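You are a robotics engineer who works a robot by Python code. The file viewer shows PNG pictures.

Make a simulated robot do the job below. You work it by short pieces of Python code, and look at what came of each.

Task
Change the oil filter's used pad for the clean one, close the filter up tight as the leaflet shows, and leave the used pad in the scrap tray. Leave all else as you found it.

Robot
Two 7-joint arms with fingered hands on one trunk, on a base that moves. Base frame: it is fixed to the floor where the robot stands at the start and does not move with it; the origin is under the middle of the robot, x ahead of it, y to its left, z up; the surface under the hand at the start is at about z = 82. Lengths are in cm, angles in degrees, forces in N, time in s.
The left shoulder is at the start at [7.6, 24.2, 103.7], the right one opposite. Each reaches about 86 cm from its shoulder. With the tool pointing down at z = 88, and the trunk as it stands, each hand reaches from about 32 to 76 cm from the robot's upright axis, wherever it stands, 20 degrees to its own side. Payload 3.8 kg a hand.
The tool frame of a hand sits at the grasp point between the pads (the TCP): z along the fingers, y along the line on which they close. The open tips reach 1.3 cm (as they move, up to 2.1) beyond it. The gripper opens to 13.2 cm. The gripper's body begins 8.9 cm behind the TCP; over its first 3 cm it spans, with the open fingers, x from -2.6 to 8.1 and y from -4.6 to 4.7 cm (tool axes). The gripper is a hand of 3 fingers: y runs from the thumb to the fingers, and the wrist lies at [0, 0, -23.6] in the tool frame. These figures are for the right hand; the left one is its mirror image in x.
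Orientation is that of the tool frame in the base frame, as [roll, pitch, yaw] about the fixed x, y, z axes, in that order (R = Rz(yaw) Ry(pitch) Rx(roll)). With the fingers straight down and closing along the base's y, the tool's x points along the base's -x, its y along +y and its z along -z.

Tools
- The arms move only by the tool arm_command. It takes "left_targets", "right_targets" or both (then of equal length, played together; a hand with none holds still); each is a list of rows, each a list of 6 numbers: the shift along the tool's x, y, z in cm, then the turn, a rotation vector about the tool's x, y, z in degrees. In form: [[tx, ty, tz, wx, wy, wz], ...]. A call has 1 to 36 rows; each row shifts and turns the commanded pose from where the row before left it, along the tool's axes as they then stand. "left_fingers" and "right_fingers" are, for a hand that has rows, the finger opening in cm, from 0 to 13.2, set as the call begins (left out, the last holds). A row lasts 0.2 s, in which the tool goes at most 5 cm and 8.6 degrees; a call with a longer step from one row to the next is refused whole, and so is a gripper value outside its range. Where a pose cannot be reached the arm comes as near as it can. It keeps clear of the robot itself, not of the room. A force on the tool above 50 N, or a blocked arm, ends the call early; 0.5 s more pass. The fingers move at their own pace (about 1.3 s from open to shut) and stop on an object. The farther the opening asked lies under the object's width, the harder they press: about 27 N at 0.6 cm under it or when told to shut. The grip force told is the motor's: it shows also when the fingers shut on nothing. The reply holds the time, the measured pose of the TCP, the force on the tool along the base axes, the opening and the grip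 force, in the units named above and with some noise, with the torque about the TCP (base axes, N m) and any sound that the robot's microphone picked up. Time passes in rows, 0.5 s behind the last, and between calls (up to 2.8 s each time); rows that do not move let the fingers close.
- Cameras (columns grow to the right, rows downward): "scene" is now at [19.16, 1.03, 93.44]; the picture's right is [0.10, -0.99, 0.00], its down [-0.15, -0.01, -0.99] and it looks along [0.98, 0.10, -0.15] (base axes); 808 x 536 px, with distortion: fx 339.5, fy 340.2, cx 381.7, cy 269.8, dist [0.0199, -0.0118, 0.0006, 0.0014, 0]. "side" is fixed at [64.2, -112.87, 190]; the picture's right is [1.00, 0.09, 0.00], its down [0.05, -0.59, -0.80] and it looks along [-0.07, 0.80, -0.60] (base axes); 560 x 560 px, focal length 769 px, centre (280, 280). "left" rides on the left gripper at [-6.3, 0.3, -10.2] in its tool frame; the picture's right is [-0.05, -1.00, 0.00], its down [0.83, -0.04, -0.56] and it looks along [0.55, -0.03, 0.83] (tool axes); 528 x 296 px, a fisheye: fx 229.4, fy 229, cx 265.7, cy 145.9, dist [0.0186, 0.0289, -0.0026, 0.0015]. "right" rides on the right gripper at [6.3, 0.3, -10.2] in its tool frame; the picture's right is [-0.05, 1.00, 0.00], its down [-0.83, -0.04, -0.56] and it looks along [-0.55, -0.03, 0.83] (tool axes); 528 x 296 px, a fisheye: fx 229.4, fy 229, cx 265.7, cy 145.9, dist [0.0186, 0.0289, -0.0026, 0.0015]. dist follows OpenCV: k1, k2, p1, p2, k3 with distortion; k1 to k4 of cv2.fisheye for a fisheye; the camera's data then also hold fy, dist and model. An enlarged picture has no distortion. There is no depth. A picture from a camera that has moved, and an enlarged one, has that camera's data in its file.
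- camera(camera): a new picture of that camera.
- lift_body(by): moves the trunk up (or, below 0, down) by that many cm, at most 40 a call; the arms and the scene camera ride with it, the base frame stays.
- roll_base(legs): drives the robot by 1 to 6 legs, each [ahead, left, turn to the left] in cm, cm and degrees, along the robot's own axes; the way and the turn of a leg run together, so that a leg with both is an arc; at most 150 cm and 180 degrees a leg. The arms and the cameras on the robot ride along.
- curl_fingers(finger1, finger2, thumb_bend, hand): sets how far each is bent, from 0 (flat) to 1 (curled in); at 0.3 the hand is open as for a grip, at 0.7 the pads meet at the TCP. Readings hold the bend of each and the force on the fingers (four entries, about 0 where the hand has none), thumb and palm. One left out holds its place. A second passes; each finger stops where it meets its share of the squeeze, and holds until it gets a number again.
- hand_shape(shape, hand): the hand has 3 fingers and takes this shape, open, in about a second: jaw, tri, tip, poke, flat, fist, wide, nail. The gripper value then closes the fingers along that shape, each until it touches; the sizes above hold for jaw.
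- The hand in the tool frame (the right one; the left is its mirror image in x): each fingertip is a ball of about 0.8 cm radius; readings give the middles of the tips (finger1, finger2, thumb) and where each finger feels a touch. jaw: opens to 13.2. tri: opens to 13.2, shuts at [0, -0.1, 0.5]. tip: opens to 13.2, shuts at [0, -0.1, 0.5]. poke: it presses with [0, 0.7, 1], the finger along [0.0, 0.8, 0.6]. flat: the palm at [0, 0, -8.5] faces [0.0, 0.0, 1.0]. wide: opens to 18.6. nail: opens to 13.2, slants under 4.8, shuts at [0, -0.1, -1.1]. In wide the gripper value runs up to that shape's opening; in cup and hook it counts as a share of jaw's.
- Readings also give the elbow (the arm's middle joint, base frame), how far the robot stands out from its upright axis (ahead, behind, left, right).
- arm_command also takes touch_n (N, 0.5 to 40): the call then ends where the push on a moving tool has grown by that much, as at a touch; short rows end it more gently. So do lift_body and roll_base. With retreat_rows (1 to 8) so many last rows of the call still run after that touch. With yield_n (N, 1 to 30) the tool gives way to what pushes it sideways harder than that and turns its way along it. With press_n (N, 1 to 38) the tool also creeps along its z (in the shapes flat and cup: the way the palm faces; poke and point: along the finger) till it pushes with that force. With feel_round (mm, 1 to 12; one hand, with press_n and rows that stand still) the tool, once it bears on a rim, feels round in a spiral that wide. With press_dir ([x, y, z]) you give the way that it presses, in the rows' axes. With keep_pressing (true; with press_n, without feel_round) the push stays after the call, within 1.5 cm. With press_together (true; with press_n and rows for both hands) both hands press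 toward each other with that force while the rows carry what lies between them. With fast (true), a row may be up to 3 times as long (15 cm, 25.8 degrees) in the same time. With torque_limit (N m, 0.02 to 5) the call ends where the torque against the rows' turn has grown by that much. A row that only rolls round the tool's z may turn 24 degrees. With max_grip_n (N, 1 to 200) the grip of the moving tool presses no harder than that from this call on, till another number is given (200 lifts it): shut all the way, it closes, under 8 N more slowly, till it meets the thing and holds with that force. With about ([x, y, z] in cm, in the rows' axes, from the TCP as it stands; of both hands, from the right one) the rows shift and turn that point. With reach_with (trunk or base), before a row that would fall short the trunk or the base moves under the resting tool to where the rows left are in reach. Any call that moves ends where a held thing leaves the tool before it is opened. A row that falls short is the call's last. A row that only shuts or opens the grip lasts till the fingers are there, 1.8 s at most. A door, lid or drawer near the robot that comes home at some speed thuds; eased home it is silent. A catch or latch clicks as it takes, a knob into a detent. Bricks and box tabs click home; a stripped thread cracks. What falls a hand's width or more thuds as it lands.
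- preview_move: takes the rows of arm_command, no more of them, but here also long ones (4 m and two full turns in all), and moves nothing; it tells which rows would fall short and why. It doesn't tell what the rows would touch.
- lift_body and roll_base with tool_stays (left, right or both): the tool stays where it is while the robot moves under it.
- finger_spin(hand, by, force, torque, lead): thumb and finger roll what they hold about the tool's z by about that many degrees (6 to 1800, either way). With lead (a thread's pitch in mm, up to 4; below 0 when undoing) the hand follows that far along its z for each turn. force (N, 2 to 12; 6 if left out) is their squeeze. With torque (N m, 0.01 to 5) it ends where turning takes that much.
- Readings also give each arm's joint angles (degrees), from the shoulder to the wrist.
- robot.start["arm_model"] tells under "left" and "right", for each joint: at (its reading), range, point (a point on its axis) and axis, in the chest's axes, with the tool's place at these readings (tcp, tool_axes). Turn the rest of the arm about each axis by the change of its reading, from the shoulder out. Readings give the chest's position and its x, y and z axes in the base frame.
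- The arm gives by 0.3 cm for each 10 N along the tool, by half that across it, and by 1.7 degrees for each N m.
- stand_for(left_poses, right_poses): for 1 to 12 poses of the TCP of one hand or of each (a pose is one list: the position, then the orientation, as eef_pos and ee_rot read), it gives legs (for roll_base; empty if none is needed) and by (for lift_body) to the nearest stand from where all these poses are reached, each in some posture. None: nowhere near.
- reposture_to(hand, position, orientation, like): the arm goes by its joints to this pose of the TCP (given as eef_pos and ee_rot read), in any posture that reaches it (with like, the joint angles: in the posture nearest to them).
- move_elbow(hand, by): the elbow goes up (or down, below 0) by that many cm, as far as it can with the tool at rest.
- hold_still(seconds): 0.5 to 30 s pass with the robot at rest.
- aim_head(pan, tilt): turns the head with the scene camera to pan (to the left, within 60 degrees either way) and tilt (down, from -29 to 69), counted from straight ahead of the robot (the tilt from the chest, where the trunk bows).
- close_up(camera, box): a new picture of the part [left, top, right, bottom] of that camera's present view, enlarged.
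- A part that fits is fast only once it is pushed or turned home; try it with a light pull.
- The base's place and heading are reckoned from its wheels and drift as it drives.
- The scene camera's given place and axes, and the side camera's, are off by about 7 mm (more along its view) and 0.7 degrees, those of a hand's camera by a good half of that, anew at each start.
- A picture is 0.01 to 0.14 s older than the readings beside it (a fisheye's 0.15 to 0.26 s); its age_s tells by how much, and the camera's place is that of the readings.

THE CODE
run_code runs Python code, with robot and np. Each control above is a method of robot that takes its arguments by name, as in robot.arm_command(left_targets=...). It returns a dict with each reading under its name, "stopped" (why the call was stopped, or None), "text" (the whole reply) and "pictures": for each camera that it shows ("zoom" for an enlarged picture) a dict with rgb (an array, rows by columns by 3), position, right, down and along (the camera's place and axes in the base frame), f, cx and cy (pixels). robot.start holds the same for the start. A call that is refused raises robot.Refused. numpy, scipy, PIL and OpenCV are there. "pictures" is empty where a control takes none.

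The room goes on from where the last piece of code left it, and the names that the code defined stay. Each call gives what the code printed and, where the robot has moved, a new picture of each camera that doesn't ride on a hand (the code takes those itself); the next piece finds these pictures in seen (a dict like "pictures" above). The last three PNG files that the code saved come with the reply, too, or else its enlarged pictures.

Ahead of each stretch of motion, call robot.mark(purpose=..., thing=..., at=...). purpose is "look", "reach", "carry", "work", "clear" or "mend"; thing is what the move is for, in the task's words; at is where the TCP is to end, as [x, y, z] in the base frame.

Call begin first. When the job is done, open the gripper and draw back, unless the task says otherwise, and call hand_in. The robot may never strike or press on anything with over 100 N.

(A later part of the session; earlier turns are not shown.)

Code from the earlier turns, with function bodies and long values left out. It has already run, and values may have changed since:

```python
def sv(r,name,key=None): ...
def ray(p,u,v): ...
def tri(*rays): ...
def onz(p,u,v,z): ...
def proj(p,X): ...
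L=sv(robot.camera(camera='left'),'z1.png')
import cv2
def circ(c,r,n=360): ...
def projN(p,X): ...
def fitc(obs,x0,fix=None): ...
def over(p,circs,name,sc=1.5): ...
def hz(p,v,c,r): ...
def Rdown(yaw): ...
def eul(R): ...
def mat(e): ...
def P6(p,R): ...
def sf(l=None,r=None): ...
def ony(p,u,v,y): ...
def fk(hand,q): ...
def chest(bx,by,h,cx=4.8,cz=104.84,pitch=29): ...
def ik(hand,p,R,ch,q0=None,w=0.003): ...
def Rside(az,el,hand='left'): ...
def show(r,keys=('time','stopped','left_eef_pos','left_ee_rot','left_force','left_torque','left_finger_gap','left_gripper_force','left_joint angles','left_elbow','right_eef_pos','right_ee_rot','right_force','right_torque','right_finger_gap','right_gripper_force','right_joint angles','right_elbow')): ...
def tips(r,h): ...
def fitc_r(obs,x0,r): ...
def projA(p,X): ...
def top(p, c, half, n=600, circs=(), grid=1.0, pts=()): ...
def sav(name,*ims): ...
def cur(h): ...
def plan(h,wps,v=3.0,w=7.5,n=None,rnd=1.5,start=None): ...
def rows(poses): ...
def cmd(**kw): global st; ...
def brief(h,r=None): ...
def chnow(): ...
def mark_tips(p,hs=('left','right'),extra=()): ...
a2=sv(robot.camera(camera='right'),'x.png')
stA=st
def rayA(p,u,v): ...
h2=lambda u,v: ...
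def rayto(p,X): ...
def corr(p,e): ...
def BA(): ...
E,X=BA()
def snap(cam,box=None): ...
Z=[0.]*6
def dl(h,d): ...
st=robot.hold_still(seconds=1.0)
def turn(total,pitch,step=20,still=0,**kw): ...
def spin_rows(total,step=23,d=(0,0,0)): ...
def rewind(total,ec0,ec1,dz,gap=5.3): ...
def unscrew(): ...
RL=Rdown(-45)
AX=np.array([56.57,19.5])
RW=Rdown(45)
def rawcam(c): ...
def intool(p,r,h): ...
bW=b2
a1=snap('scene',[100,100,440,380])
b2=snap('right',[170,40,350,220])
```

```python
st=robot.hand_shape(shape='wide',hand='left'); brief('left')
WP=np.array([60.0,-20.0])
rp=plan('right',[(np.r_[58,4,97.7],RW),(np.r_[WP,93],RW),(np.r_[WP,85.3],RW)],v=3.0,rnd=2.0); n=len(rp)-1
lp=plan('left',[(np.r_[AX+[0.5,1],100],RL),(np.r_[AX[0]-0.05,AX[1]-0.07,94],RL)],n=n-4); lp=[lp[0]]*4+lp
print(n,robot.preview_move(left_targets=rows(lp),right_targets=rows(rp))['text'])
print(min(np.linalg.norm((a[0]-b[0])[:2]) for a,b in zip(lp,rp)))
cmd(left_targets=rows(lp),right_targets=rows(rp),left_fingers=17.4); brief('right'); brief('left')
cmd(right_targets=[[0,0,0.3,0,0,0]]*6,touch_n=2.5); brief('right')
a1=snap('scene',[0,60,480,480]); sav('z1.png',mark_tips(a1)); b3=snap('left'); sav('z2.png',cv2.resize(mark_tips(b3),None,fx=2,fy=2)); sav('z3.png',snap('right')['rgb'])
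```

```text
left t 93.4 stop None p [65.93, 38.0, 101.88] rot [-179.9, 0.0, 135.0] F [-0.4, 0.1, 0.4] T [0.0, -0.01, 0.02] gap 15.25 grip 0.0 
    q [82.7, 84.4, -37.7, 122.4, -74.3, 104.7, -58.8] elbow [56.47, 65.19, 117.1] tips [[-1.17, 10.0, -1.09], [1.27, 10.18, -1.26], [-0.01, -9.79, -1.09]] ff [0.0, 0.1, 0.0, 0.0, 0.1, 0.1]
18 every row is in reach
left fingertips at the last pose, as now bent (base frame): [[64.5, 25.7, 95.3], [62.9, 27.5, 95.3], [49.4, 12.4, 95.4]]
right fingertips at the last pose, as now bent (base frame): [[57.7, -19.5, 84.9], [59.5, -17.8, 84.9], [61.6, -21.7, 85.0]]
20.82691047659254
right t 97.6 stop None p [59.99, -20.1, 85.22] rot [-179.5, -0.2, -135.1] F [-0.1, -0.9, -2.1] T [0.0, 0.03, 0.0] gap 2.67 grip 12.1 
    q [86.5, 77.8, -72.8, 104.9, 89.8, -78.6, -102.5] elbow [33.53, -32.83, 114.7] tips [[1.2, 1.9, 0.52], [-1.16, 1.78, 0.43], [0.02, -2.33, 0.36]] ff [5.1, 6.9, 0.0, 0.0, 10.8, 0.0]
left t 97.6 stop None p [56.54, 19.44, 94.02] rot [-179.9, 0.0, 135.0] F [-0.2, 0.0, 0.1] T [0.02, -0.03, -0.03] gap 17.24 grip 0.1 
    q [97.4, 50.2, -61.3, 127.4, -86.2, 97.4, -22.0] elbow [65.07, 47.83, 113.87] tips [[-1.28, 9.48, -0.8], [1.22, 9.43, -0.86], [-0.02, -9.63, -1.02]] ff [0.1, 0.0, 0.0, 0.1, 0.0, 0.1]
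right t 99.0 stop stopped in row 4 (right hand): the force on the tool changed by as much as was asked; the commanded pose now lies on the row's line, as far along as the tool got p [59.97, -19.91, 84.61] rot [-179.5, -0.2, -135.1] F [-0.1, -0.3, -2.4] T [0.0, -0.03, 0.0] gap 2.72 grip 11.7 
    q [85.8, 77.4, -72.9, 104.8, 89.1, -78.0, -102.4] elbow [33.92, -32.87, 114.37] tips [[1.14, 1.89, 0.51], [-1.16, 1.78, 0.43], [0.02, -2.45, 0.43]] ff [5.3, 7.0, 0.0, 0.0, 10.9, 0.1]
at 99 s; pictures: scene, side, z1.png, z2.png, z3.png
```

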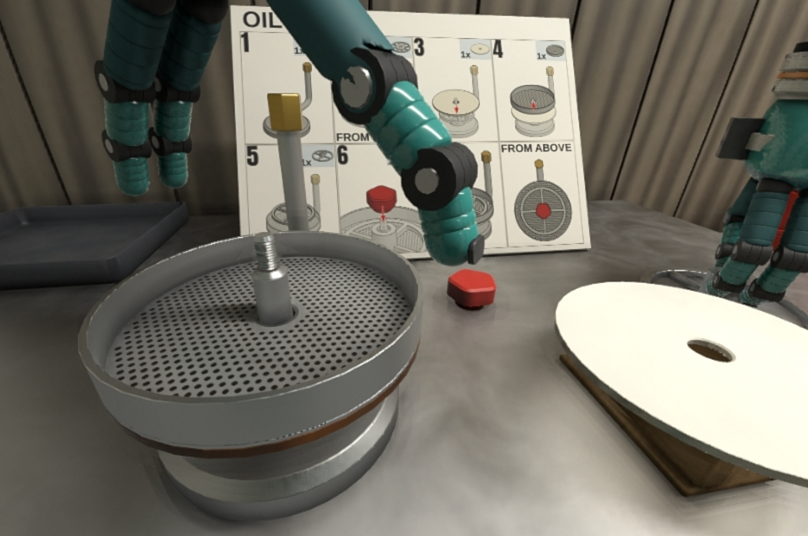

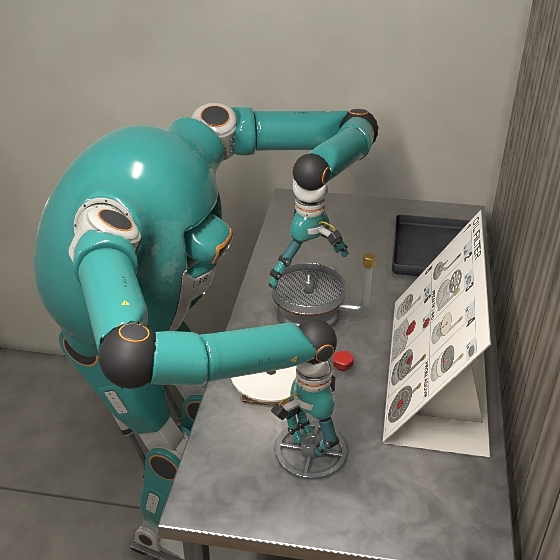

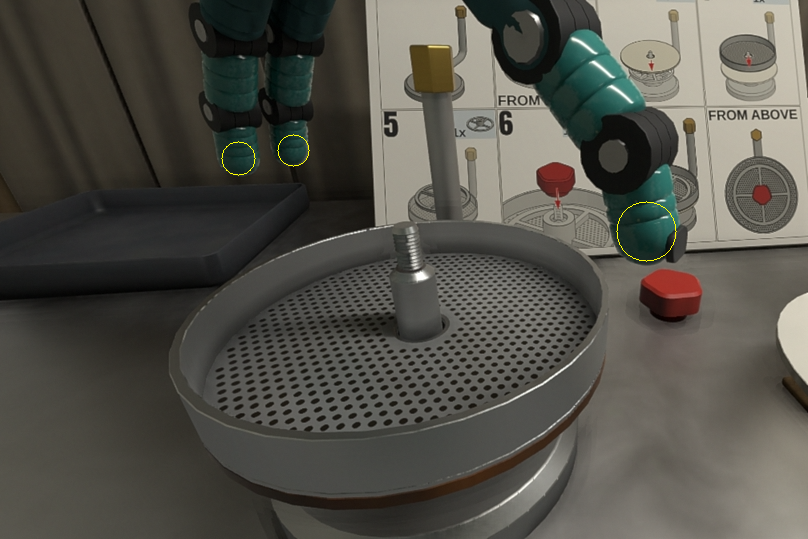

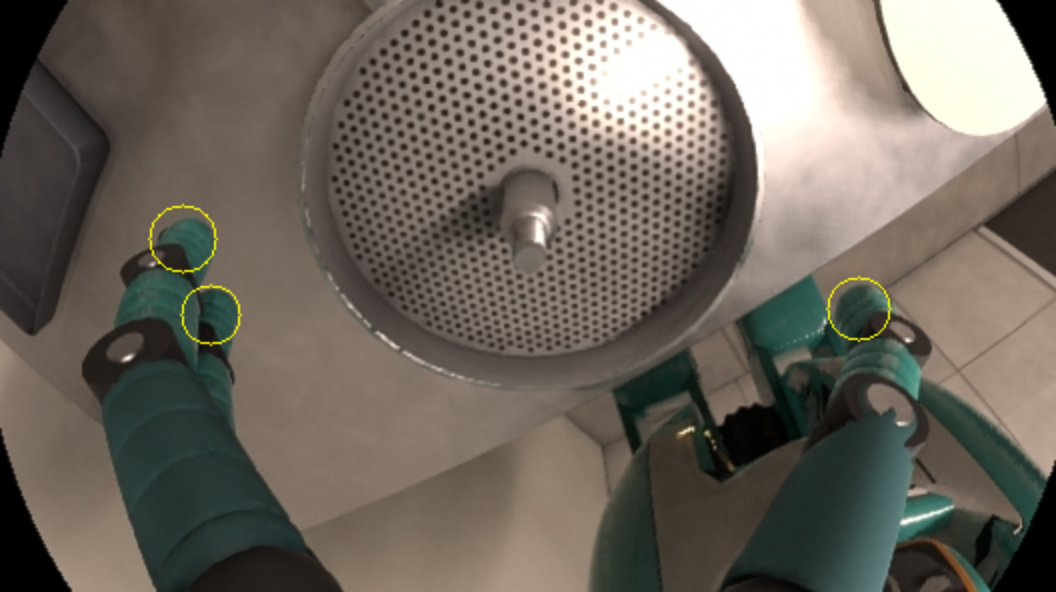

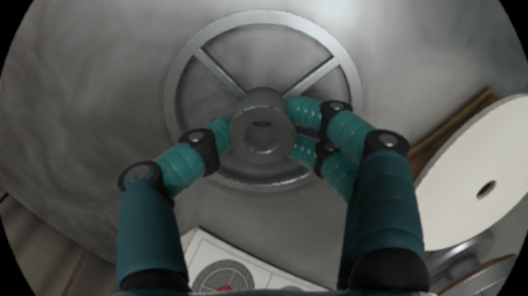

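```python
WPOSE=(np.array([59.98,-19.98,84.55]),RW)
NOM={'right':(np.array([6.27,0.3,-10.17]),np.array([[-0.052,-0.830,-0.555],[0.999,-0.043,-0.029],[0,-0.556,0.831]])),
     'left':(np.array([-6.3,0.35,-10.24]),np.array([[-0.051,0.832,0.553],[-0.999,-0.043,-0.028],[0.001,-0.553,0.833]]))}
def hsnap(h,box=None,pose=None):
    """hand camera picture, placed from the TCP pose and the fixed mount"""
    p=dict(list((robot.close_up(camera=h,box=box) if box else robot.camera(camera=h))['pictures'].values())[0])
    t,R=pose or cur(h); o,M=NOM[h]; p['position']=t+R@o; p['right'],p['down'],p['along']=(R@M).T
    return corr(p,E[h])
b3=hsnap('left'); gs=snap('scene',[60,200,440,480])
sav('z1.png',top(b3,[56.5,19.45,90.55],9,700,circs=[([56.5,19.45],7.8)],pts=[st['left_eef_pos']]),top(gs,[56.5,19.45,90.55],9,700,circs=[([56.5,19.45],7.8)]))
gt=snap('scene',[0,180,200,300]); sav('z2.png',top(gt,[86,42,84.9],16,700,grid=2),top(b3,[86,42,84.9],16,700,grid=2))
```

```text
at 99 s; pictures: z1.png, z2.png
```

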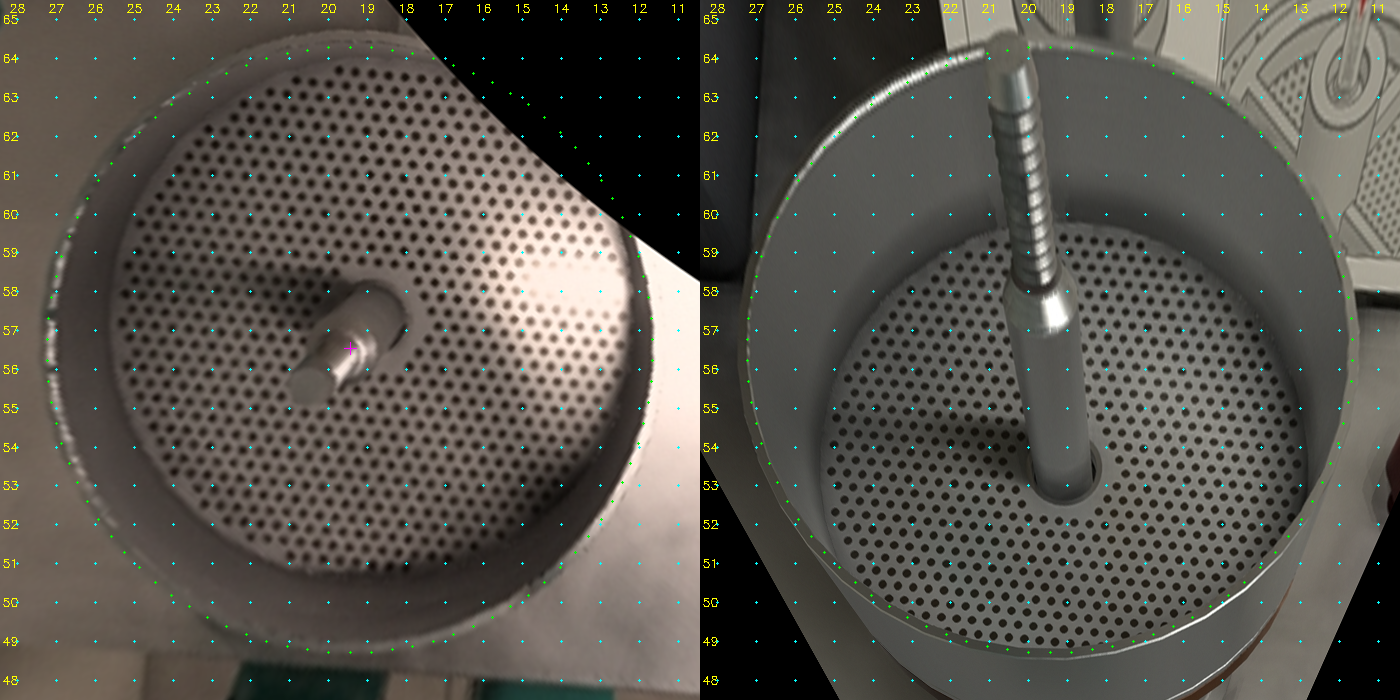

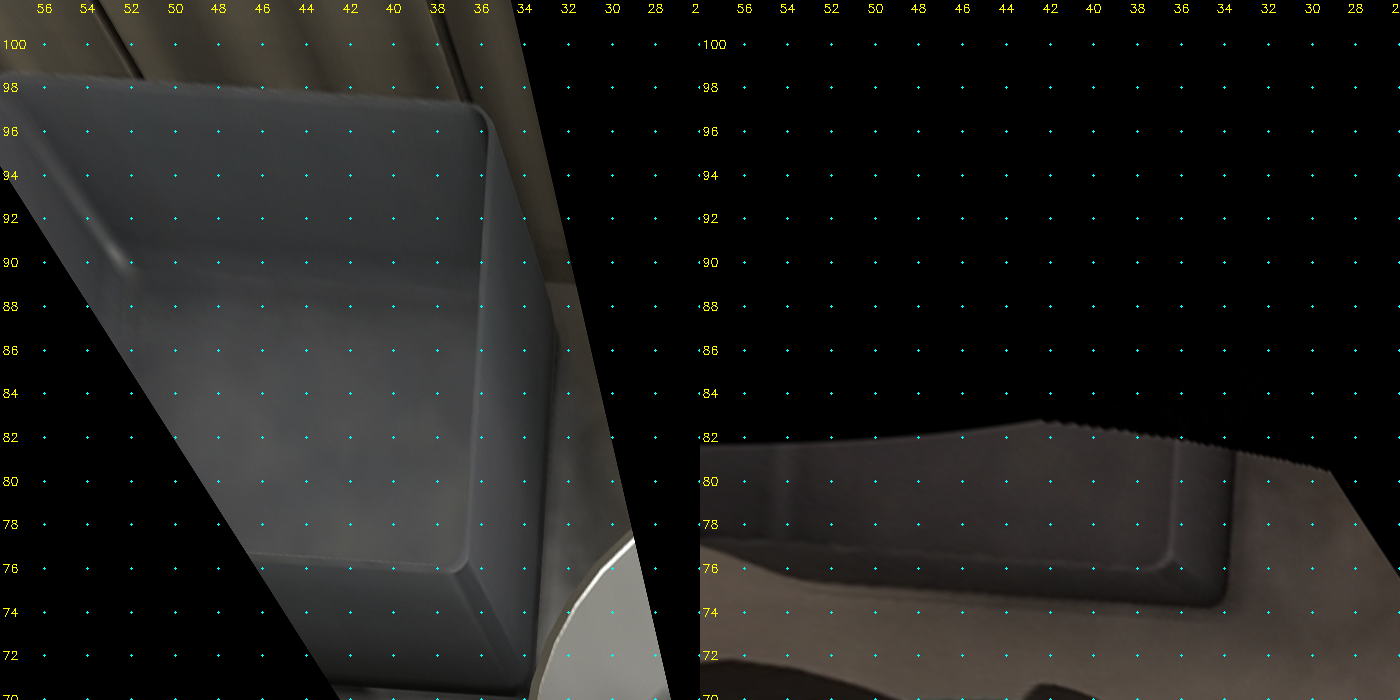

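```python
PADC=np.array([50.95,-4.62])
robot.mark(purpose='reach',thing="oil filter's sieve",at=[56.6,19.45,89.25])
p,R=cur('right')
rp=plan('right',[(p+[0,0,6.5],R),(np.r_[PADC+[1,-2],94],RW)],v=2.8,rnd=1.5); n=len(rp)-1
lp=plan('left',[([56.62,19.47,89.25],RL)],n=n+2)
cmd(left_targets=rows(lp),right_targets=[[0,0,0.07,0,0,0],[0,0,-0.07,0,0,0]]+rows(rp),right_fingers=5.6); brief('left'); brief('right')
a1=snap('scene',[0,160,500,480]); sav('z1.png',mark_tips(a1))
cmd(left_targets=[Z]*5,left_fingers=13,max_grip_n=15); brief('left'); print(st.get('left_touch'),st.get('left_mean force'))
a1=snap('scene',[0,160,500,480]); sav('z2.png',mark_tips(a1)); sav('z3.png',snap('side',[260,225,360,325])['rgb'])
```

```text
left t 101.9 stop None p [56.46, 19.55, 89.2] rot [-180.0, 0.0, 135.0] F [0.1, 0.2, 0.2] T [0.01, -0.01, 0.01] gap 17.24 grip 0.0 
    q [92.5, 49.3, -65.3, 127.6, -93.7, 94.6, -22.7] elbow [65.1, 48.35, 110.68] tips [[-1.28, 9.48, -0.8], [1.22, 9.43, -0.86], [-0.02, -9.63, -1.02]] ff [0.1, 0.0, 0.0, 0.1, 0.0, 0.1]
right t 101.9 stop None p [51.87, -6.88, 94.13] rot [179.7, 0.4, -135.1] F [-0.6, 0.7, -1.1] T [0.02, -0.02, -0.02] gap 5.64 grip 0.1 
    q [96.9, 76.9, -66.6, 131.2, 98.4, -87.7, -72.8] elbow [35.23, -31.73, 118.34] tips [[1.19, 3.56, 0.46], [-1.18, 3.62, 0.58], [-0.02, -3.66, 0.39]] ff [0.0, 0.0, 0.0, 0.1, 0.1, 0.0]
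left t 103.6 stop None p [56.65, 19.51, 89.37] rot [-179.9, 0.0, 135.1] F [0.6, 0.2, 1.7] T [0.02, -0.05, 0.01] gap 15.97 grip 14.5 
    q [92.6, 49.3, -65.2, 127.6, -93.6, 94.7, -22.7] elbow [65.04, 48.34, 110.9] tips [[-1.19, 8.49, -0.24], [1.24, 8.49, -0.16], [0.02, -8.76, -0.44]] ff [8.1, 7.1, 0.0, 0.0, 14.2, 0.0]
[[-0.97, 7.94, -1.07], [1.18, 7.65, -1.18], [0.09, -7.95, -1.01]] [0.96, 0.4, 1.65]
at 104 s; pictures: scene, side, z1.png, z2.png, z3.png
```

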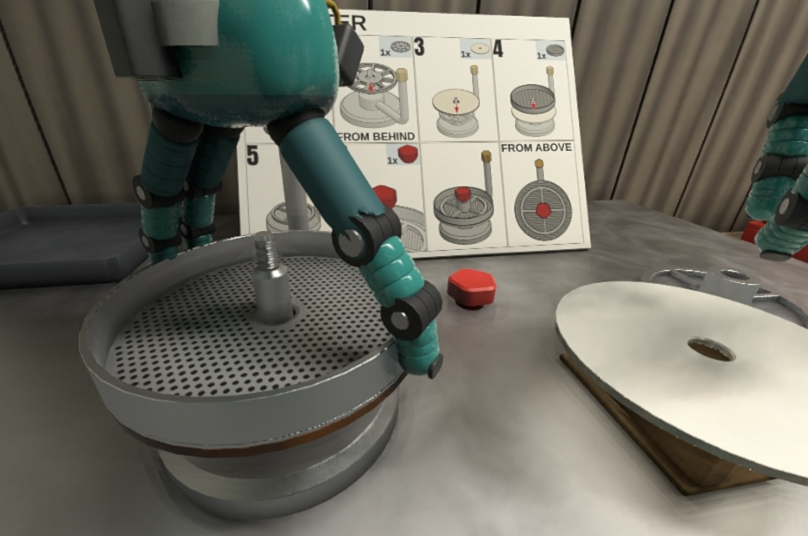

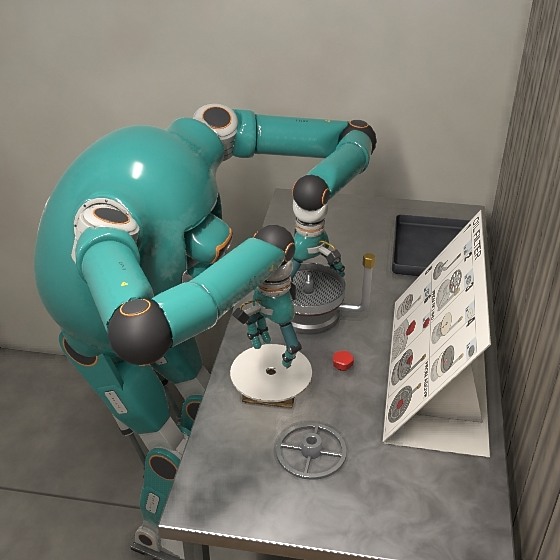

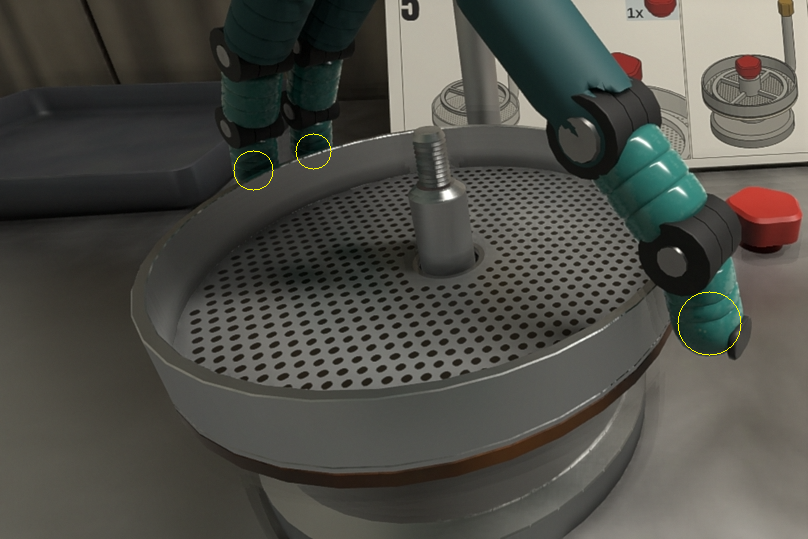

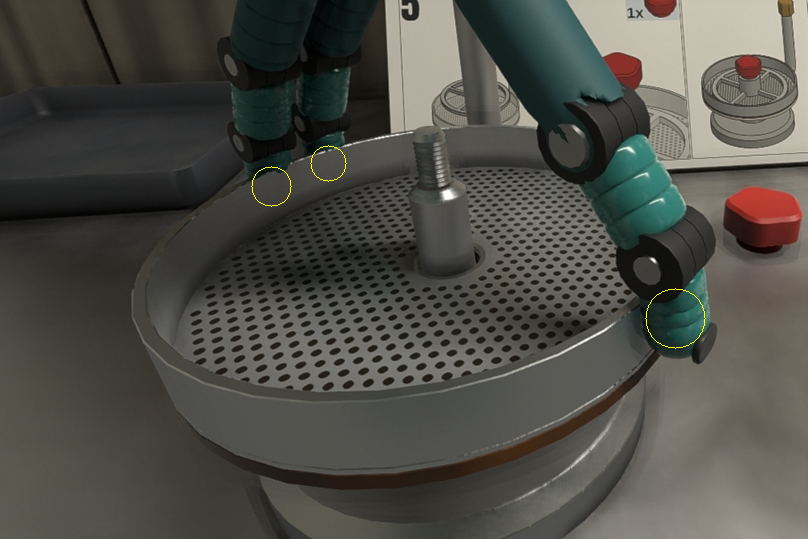

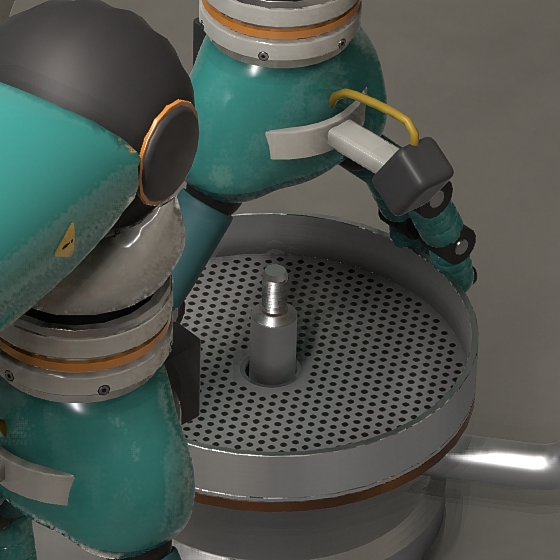

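```python
stS=st; bS=hsnap('left')
SP=np.array([57.0,45.0])
robot.mark(purpose='carry',thing="oil filter's sieve",at=[57,45,83])
cmd(left_targets=[[0,0,-0.3,0,0,0]]+[[0,0,-0.5,0,0,0]]*12,touch_n=7); brief('left'); print(st.get('left_touch'))
a1=snap('scene',[0,60,500,480]); sav('z1.png',mark_tips(a1)); b3=hsnap('left'); sav('z2.png',bS['rgb'],b3['rgb'])
```

```text
left t 106.6 stop None p [56.59, 19.42, 95.57] rot [-179.8, 0.0, 135.1] F [-0.7, 0.3, -2.8] T [0.0, 0.03, 0.01] gap 15.96 grip 14.6 
    q [98.7, 50.5, -59.4, 127.0, -83.8, 98.8, -21.9] elbow [65.65, 47.79, 114.17] tips [[-1.19, 8.49, -0.24], [1.24, 8.49, -0.16], [0.02, -8.76, -0.44]] ff [7.9, 7.0, 0.1, 0.1, 14.7, 0.0]
[[-1.0, 7.88, -1.13], [1.02, 7.71, -1.07], [0.11, -8.02, -0.97]]
at 107 s; pictures: scene, side, z1.png, z2.png
```

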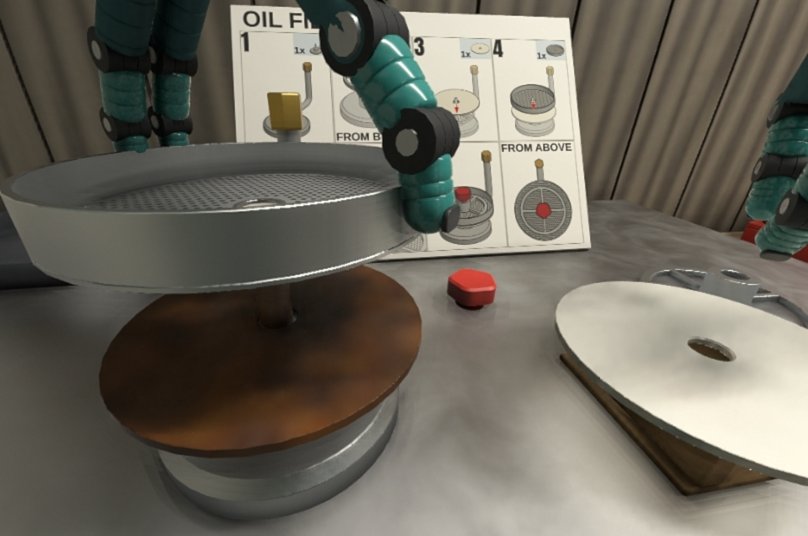

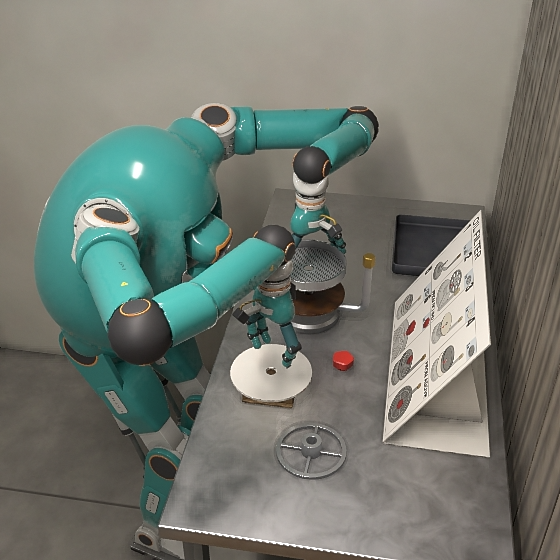

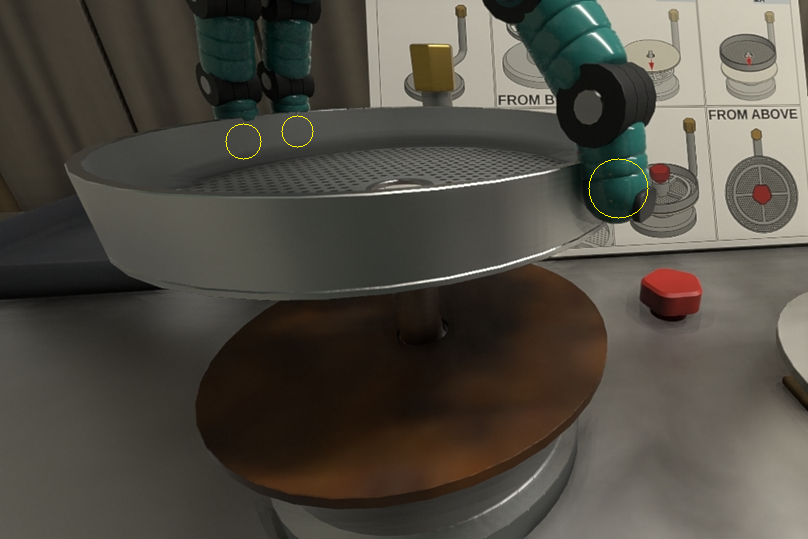

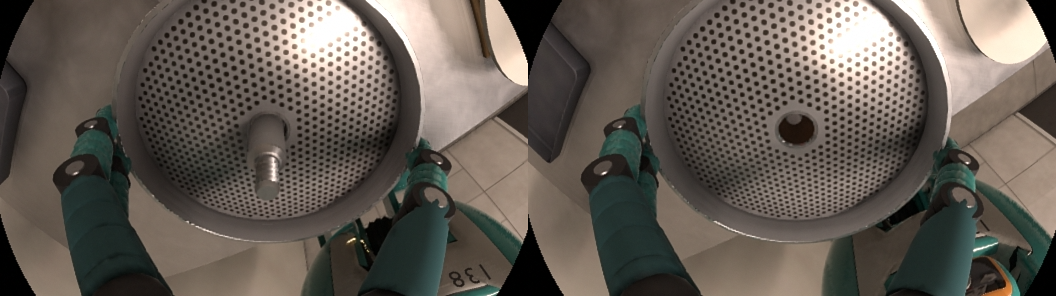

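```python
SP=np.array([62.0,41.5]); robot.mark(purpose='carry',thing="oil filter's sieve",at=[62,41.5,82.9])
lp=plan('left',[(np.r_[58.5,34,96],RL),(np.r_[SP,91],RL),(np.r_[SP,83.7],RL)],v=2.4,rnd=1.5)
print(robot.preview_move(left_targets=rows(lp))['text'])
cmd(left_targets=rows(lp)); brief('left')
cmd(left_targets=[[0,0,0.3,0,0,0]]*6,touch_n=2.5); brief('left')
gp=snap('scene',[80,220,440,480]); sav('z1.png',gp['rgb'])
sav('z2.png',top(gp,[56.5,19.45,88.25],9,700,circs=[([56.5,19.45],7.9)]))
sav('z3.png',snap('side',[280,190,400,310])['rgb'])
```

```text
every row is in reach
left fingertips at the last pose, as now bent (base frame): [[69.0, 46.8, 84.0], [67.3, 48.4, 84.0], [55.9, 35.4, 84.1]]
left t 110.2 stop None p [62.02, 41.54, 83.79] rot [179.7, -0.1, 134.9] F [-0.4, 0.0, -1.2] T [0.0, 0.0, -0.02] gap 15.96 grip 14.7 
    q [65.0, 90.6, -58.5, 134.0, -97.8, 76.2, -58.3] elbow [52.76, 68.57, 114.91] tips [[-1.19, 8.49, -0.24], [1.24, 8.49, -0.16], [0.02, -8.76, -0.44]] ff [7.7, 7.0, 0.0, 0.0, 14.7, 0.1]
left t 111.5 stop stopped in row 4 (left hand): the force on the tool changed by as much as was asked; the commanded pose now lies on the row's line, as far along as the tool got p [62.14, 41.57, 83.12] rot [179.8, 0.0, 134.9] F [-0.2, -0.1, -0.6] T [-0.07, 0.03, -0.01] gap 15.96 grip 15.0 
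    q [64.3, 90.2, -58.7, 133.6, -98.8, 75.7, -58.4] elbow [52.87, 68.51, 114.56] tips [[-1.19, 8.49, -0.24], [1.24, 8.49, -0.16], [0.02, -8.76, -0.44]] ff [7.7, 6.8, 0.0, 0.1, 14.4, 0.0]
at 112 s; pictures: scene, side, z1.png, z2.png, z3.png
```

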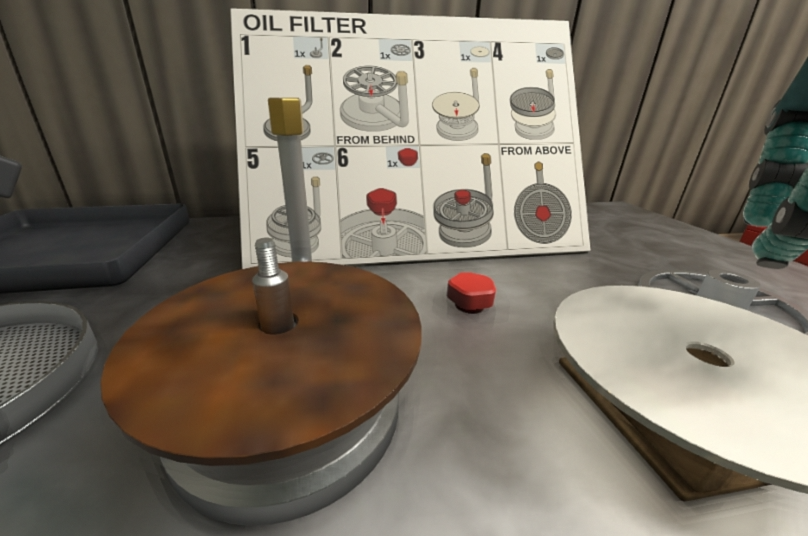

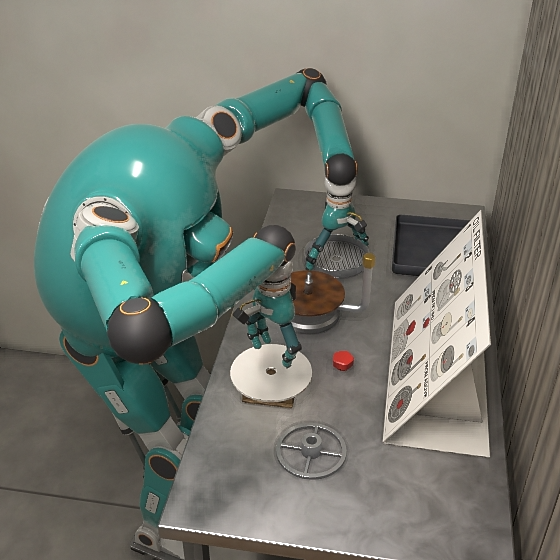

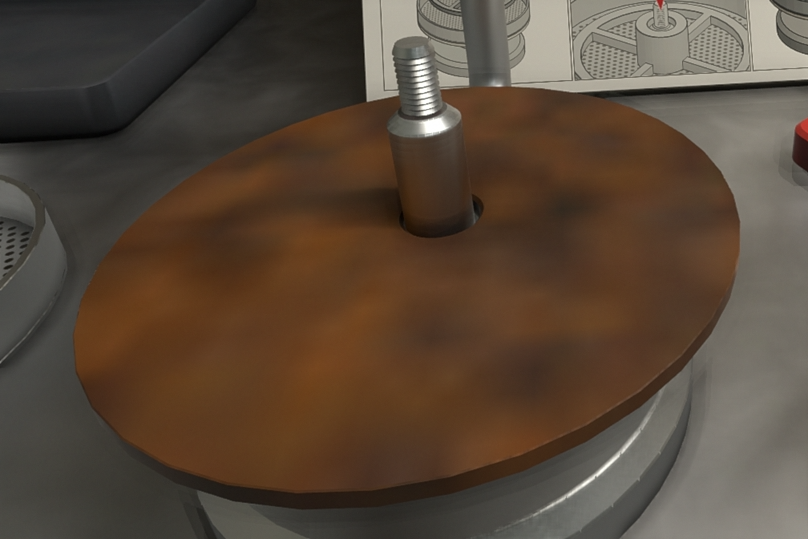

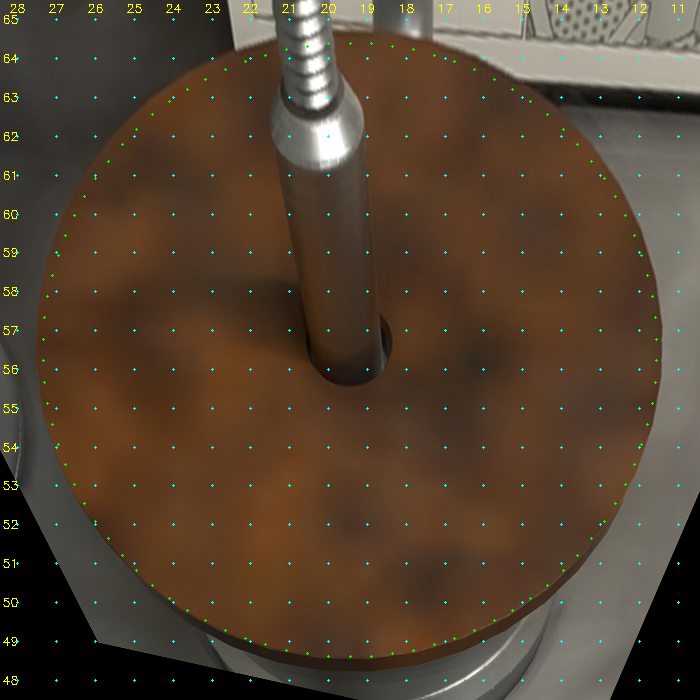

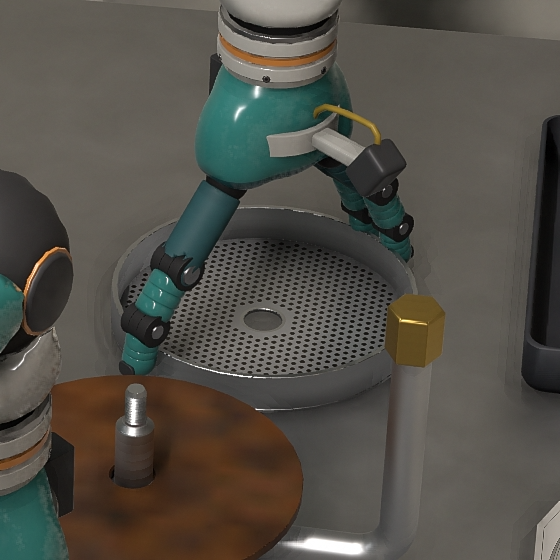

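```python
SPOSE=(np.array([62.08,41.55,83.08]),RL)
robot.mark(purpose='reach',thing="used pad",at=[56.55,19.45,87.5])
st=robot.hand_shape(shape='wide',hand='right')
p,R=cur('left'); UP=np.array([56.55,19.45])
lp=plan('left',[(p+[0,0,6],RL),(np.r_[59,36,96.5],RL),(np.r_[UP,96.5],RL),(np.r_[UP,87.5],RL)],v=2.8,rnd=1.3); n=len(lp)-1
rp=plan('right',[(np.r_[PADC,90],RW)],n=n+1)
print(np.array([tips({'left_ee_rot':eul(R),'left_eef_pos':p,'left_fingertips':[[0,-9.6,-1]]},'left')[0] for p,R in lp]).round(1))
print(robot.preview_move(left_targets=[Z]+rows(lp),right_targets=rows(rp))['text'])
```

```text
[[55.3 34.8 84.1]
 [55.3 34.8 85.1]
 [55.3 34.8 87.3]
 [55.2 34.5 89.9]
 [54.5 33.3 92.1]
 [53.6 31.7 94.1]
 [52.8 30.2 96.1]
 [52.1 28.2 97.4]
 [51.7 25.6 97.5]
 [51.3 23.  97.5]
 [50.9 20.3 97.5]
 [50.5 17.7 97.5]
 [50.1 15.  97.5]
 [49.8 13.  96.8]
 [49.8 12.7 94.4]
 [49.8 12.7 91.7]
 [49.8 12.7 89.5]
 [49.8 12.7 88.5]]
every row is in reach
left fingertips at the last pose, as now bent (base frame): [[63.4, 24.7, 87.7], [61.6, 26.3, 87.7], [50.3, 13.3, 88.0]]
right fingertips at the last pose, as now bent (base frame): [[42.9, 1.8, 91.2], [44.6, 3.5, 91.2], [58.1, -11.6, 91.4]]
at 113 s; pictures: scene, side
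```

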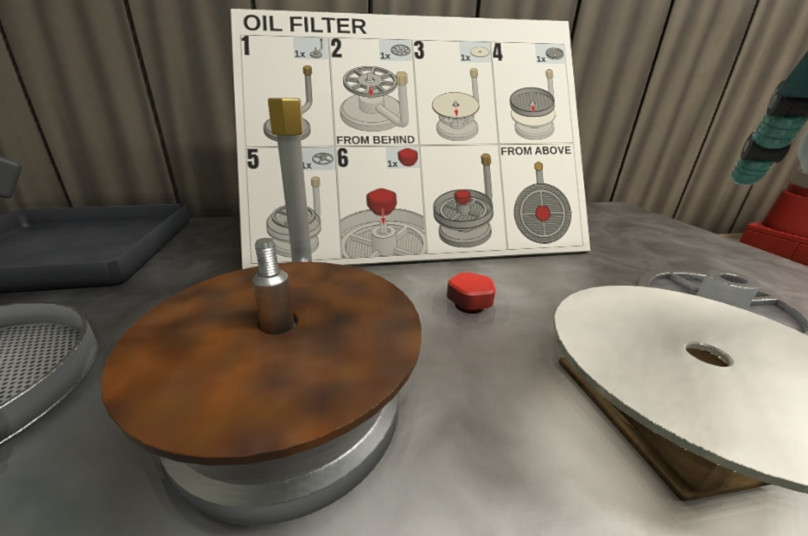

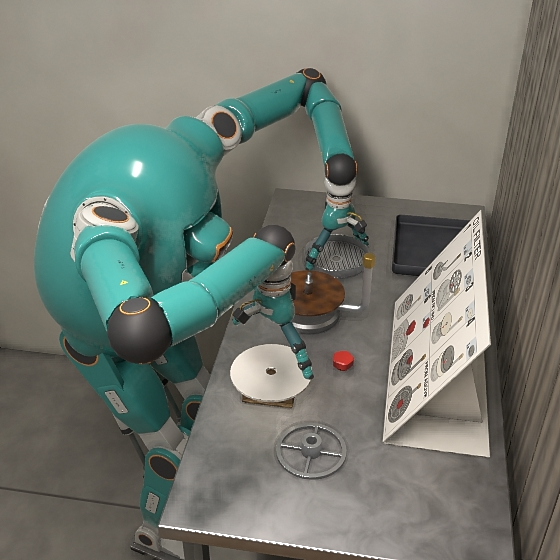

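```python
cmd(left_targets=[Z,Z]+rows(lp),right_targets=[Z]+rows(rp),left_fingers=17.4,right_fingers=17.4); brief('left'); brief('right')
a1=snap('scene',[0,160,500,480]); sav('z1.png',mark_tips(a1)); b3=hsnap('left'); b2=hsnap('right')
sav('z2.png',top(b3,[56.5,19.45,88.35],9,600,circs=[(UP,7.9)],pts=[st['left_eef_pos']]),top(b2,[51,-4.6,86.5],9,600,circs=[(PADC,7.9)],pts=[st['right_eef_pos']]))
gq=snap('scene',[545,255,808,505]); sav('z3.png',top(gq,[51,-4.6,86.5],9,600,circs=[(PADC,7.9)],pts=[st['right_eef_pos']]))
```

```text
left t 117.3 stop None p [56.43, 19.31, 87.39] rot [-179.8, 0.3, 135.0] F [0.1, 0.6, 0.4] T [-0.03, 0.0, 0.0] gap 17.36 grip 0.0 
    q [89.5, 48.2, -66.6, 127.1, -97.3, 93.7, -23.2] elbow [64.77, 48.13, 109.39] tips [[-1.26, 9.45, -0.8], [1.23, 9.41, -0.75], [-0.08, -9.57, -1.03]] ff [0.1, 0.0, 0.1, 0.1, 0.0, 0.1]
right t 117.3 stop None p [51.03, -4.59, 89.98] rot [179.8, -0.3, -135.2] F [0.3, -0.7, 0.5] T [-0.02, -0.01, -0.01] gap 17.41 grip 0.2 
    q [92.9, 71.5, -70.1, 133.5, 90.8, -85.4, -66.7] elbow [37.42, -31.04, 116.02] tips [[1.21, 9.46, -0.76], [-1.2, 9.41, -0.77], [0.06, -9.57, -1.09]] ff [0.0, 0.1, 0.0, 0.1, 0.1, 0.1]
at 117 s; pictures: scene, side, z1.png, z2.png, z3.png
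```

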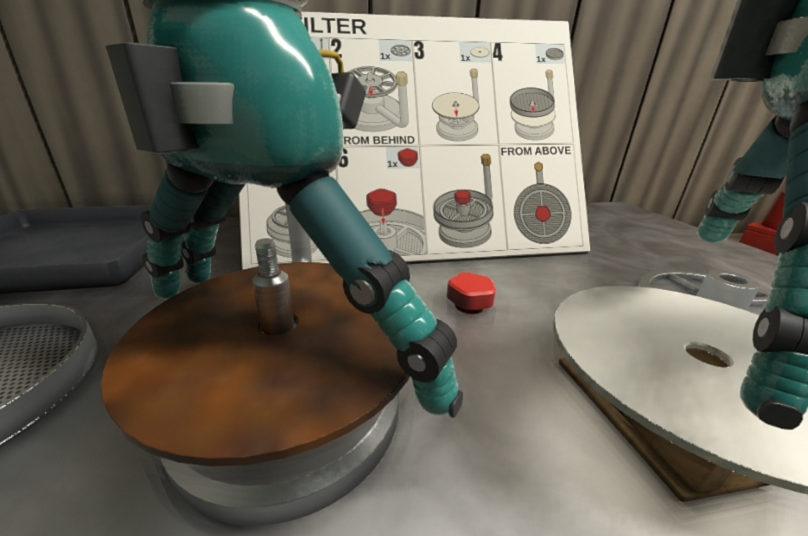

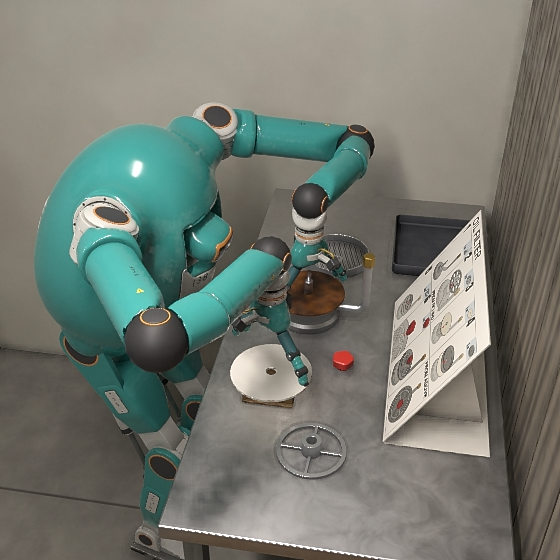

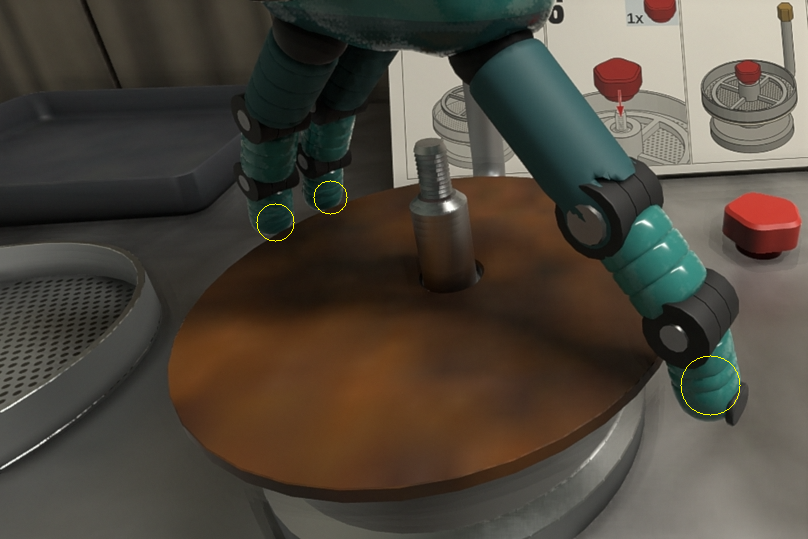

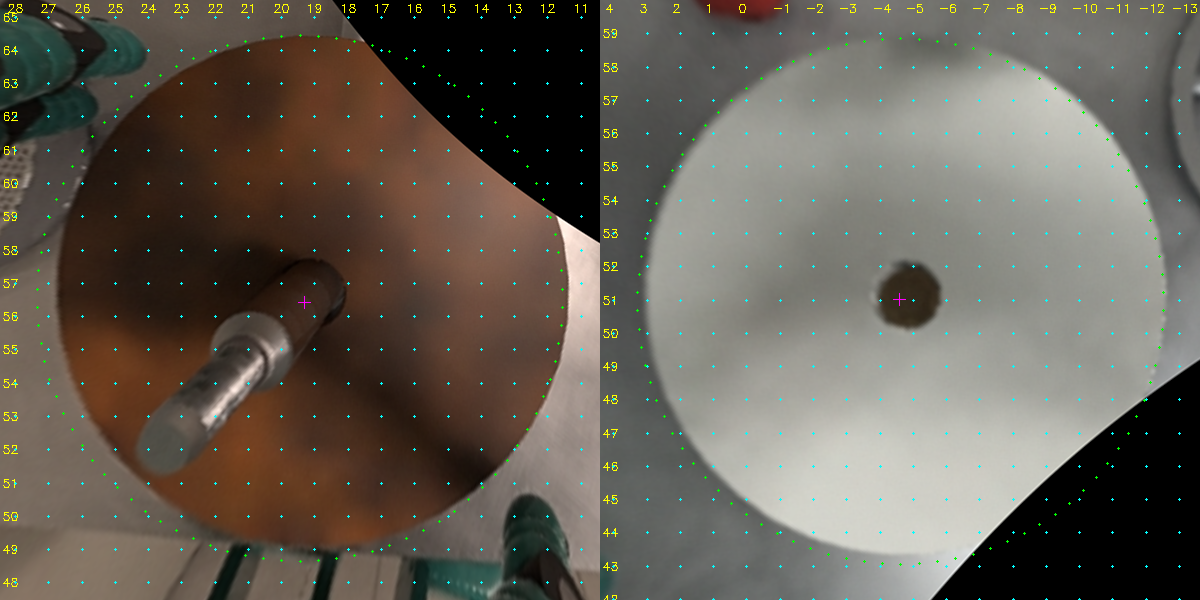

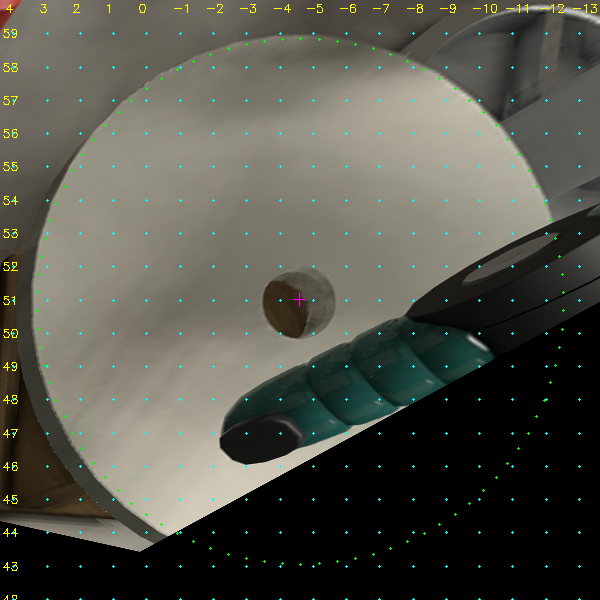

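```python
cmd(left_targets=[dl('left',[0.06,0.0,0.05])]+[Z]*4,left_fingers=13,max_grip_n=9); brief('left'); print(st.get('left_touch'),st.get('left_mean force'))
bU=hsnap('left'); stU=st
if st['left_gripper_force']>6 and 15.3<st['left_finger_gap']<16.3:
    robot.mark(purpose='carry',thing="used pad",at=[87.2,46.8,83])
    cmd(left_targets=[[0,0,-0.3,0,0,0]]+[[0,0,-0.5,0,0,0]]*14,touch_n=5); brief('left'); print(st.get('left_touch'))
a1=snap('scene',[0,60,500,480]); sav('z1.png',mark_tips(a1)); b3=hsnap('left'); sav('z2.png',bU['rgb'],b3['rgb'])
```

```text
left t 119.1 stop None p [56.59, 19.46, 87.52] rot [179.9, 0.3, 134.9] F [1.5, 0.8, 1.6] T [0.09, -0.05, -0.04] gap 15.38 grip 9.0 
    q [89.6, 48.3, -66.6, 127.2, -97.2, 93.9, -23.2] elbow [64.92, 48.3, 109.45] tips [[-1.14, 8.45, -0.1], [1.3, 8.6, -0.18], [-0.05, -8.51, -0.27]] ff [3.5, 7.0, 0.0, 0.0, 8.7, 0.0]
[[-1.1, 7.73, -0.73], [1.22, 7.94, -0.63], [-0.1, -7.7, -0.75]] [1.25, 0.71, 1.48]
left t 122.5 stop None p [56.48, 19.49, 94.91] rot [-179.8, 0.2, 135.0] F [0.5, -0.3, -1.4] T [0.03, -0.01, 0.03] gap 15.39 grip 8.5 
    q [96.7, 50.0, -59.6, 127.3, -85.7, 98.6, -22.0] elbow [64.88, 47.75, 113.67] tips [[-1.14, 8.45, -0.1], [1.21, 8.61, -0.05], [-0.05, -8.51, -0.27]] ff [3.0, 5.9, 0.0, 0.0, 9.1, 0.1]
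[[-1.12, 7.61, -0.71], [1.16, 7.83, -0.56], [-0.16, -7.77, -0.73]]
at 123 s; pictures: scene, side, z1.png, z2.png
```

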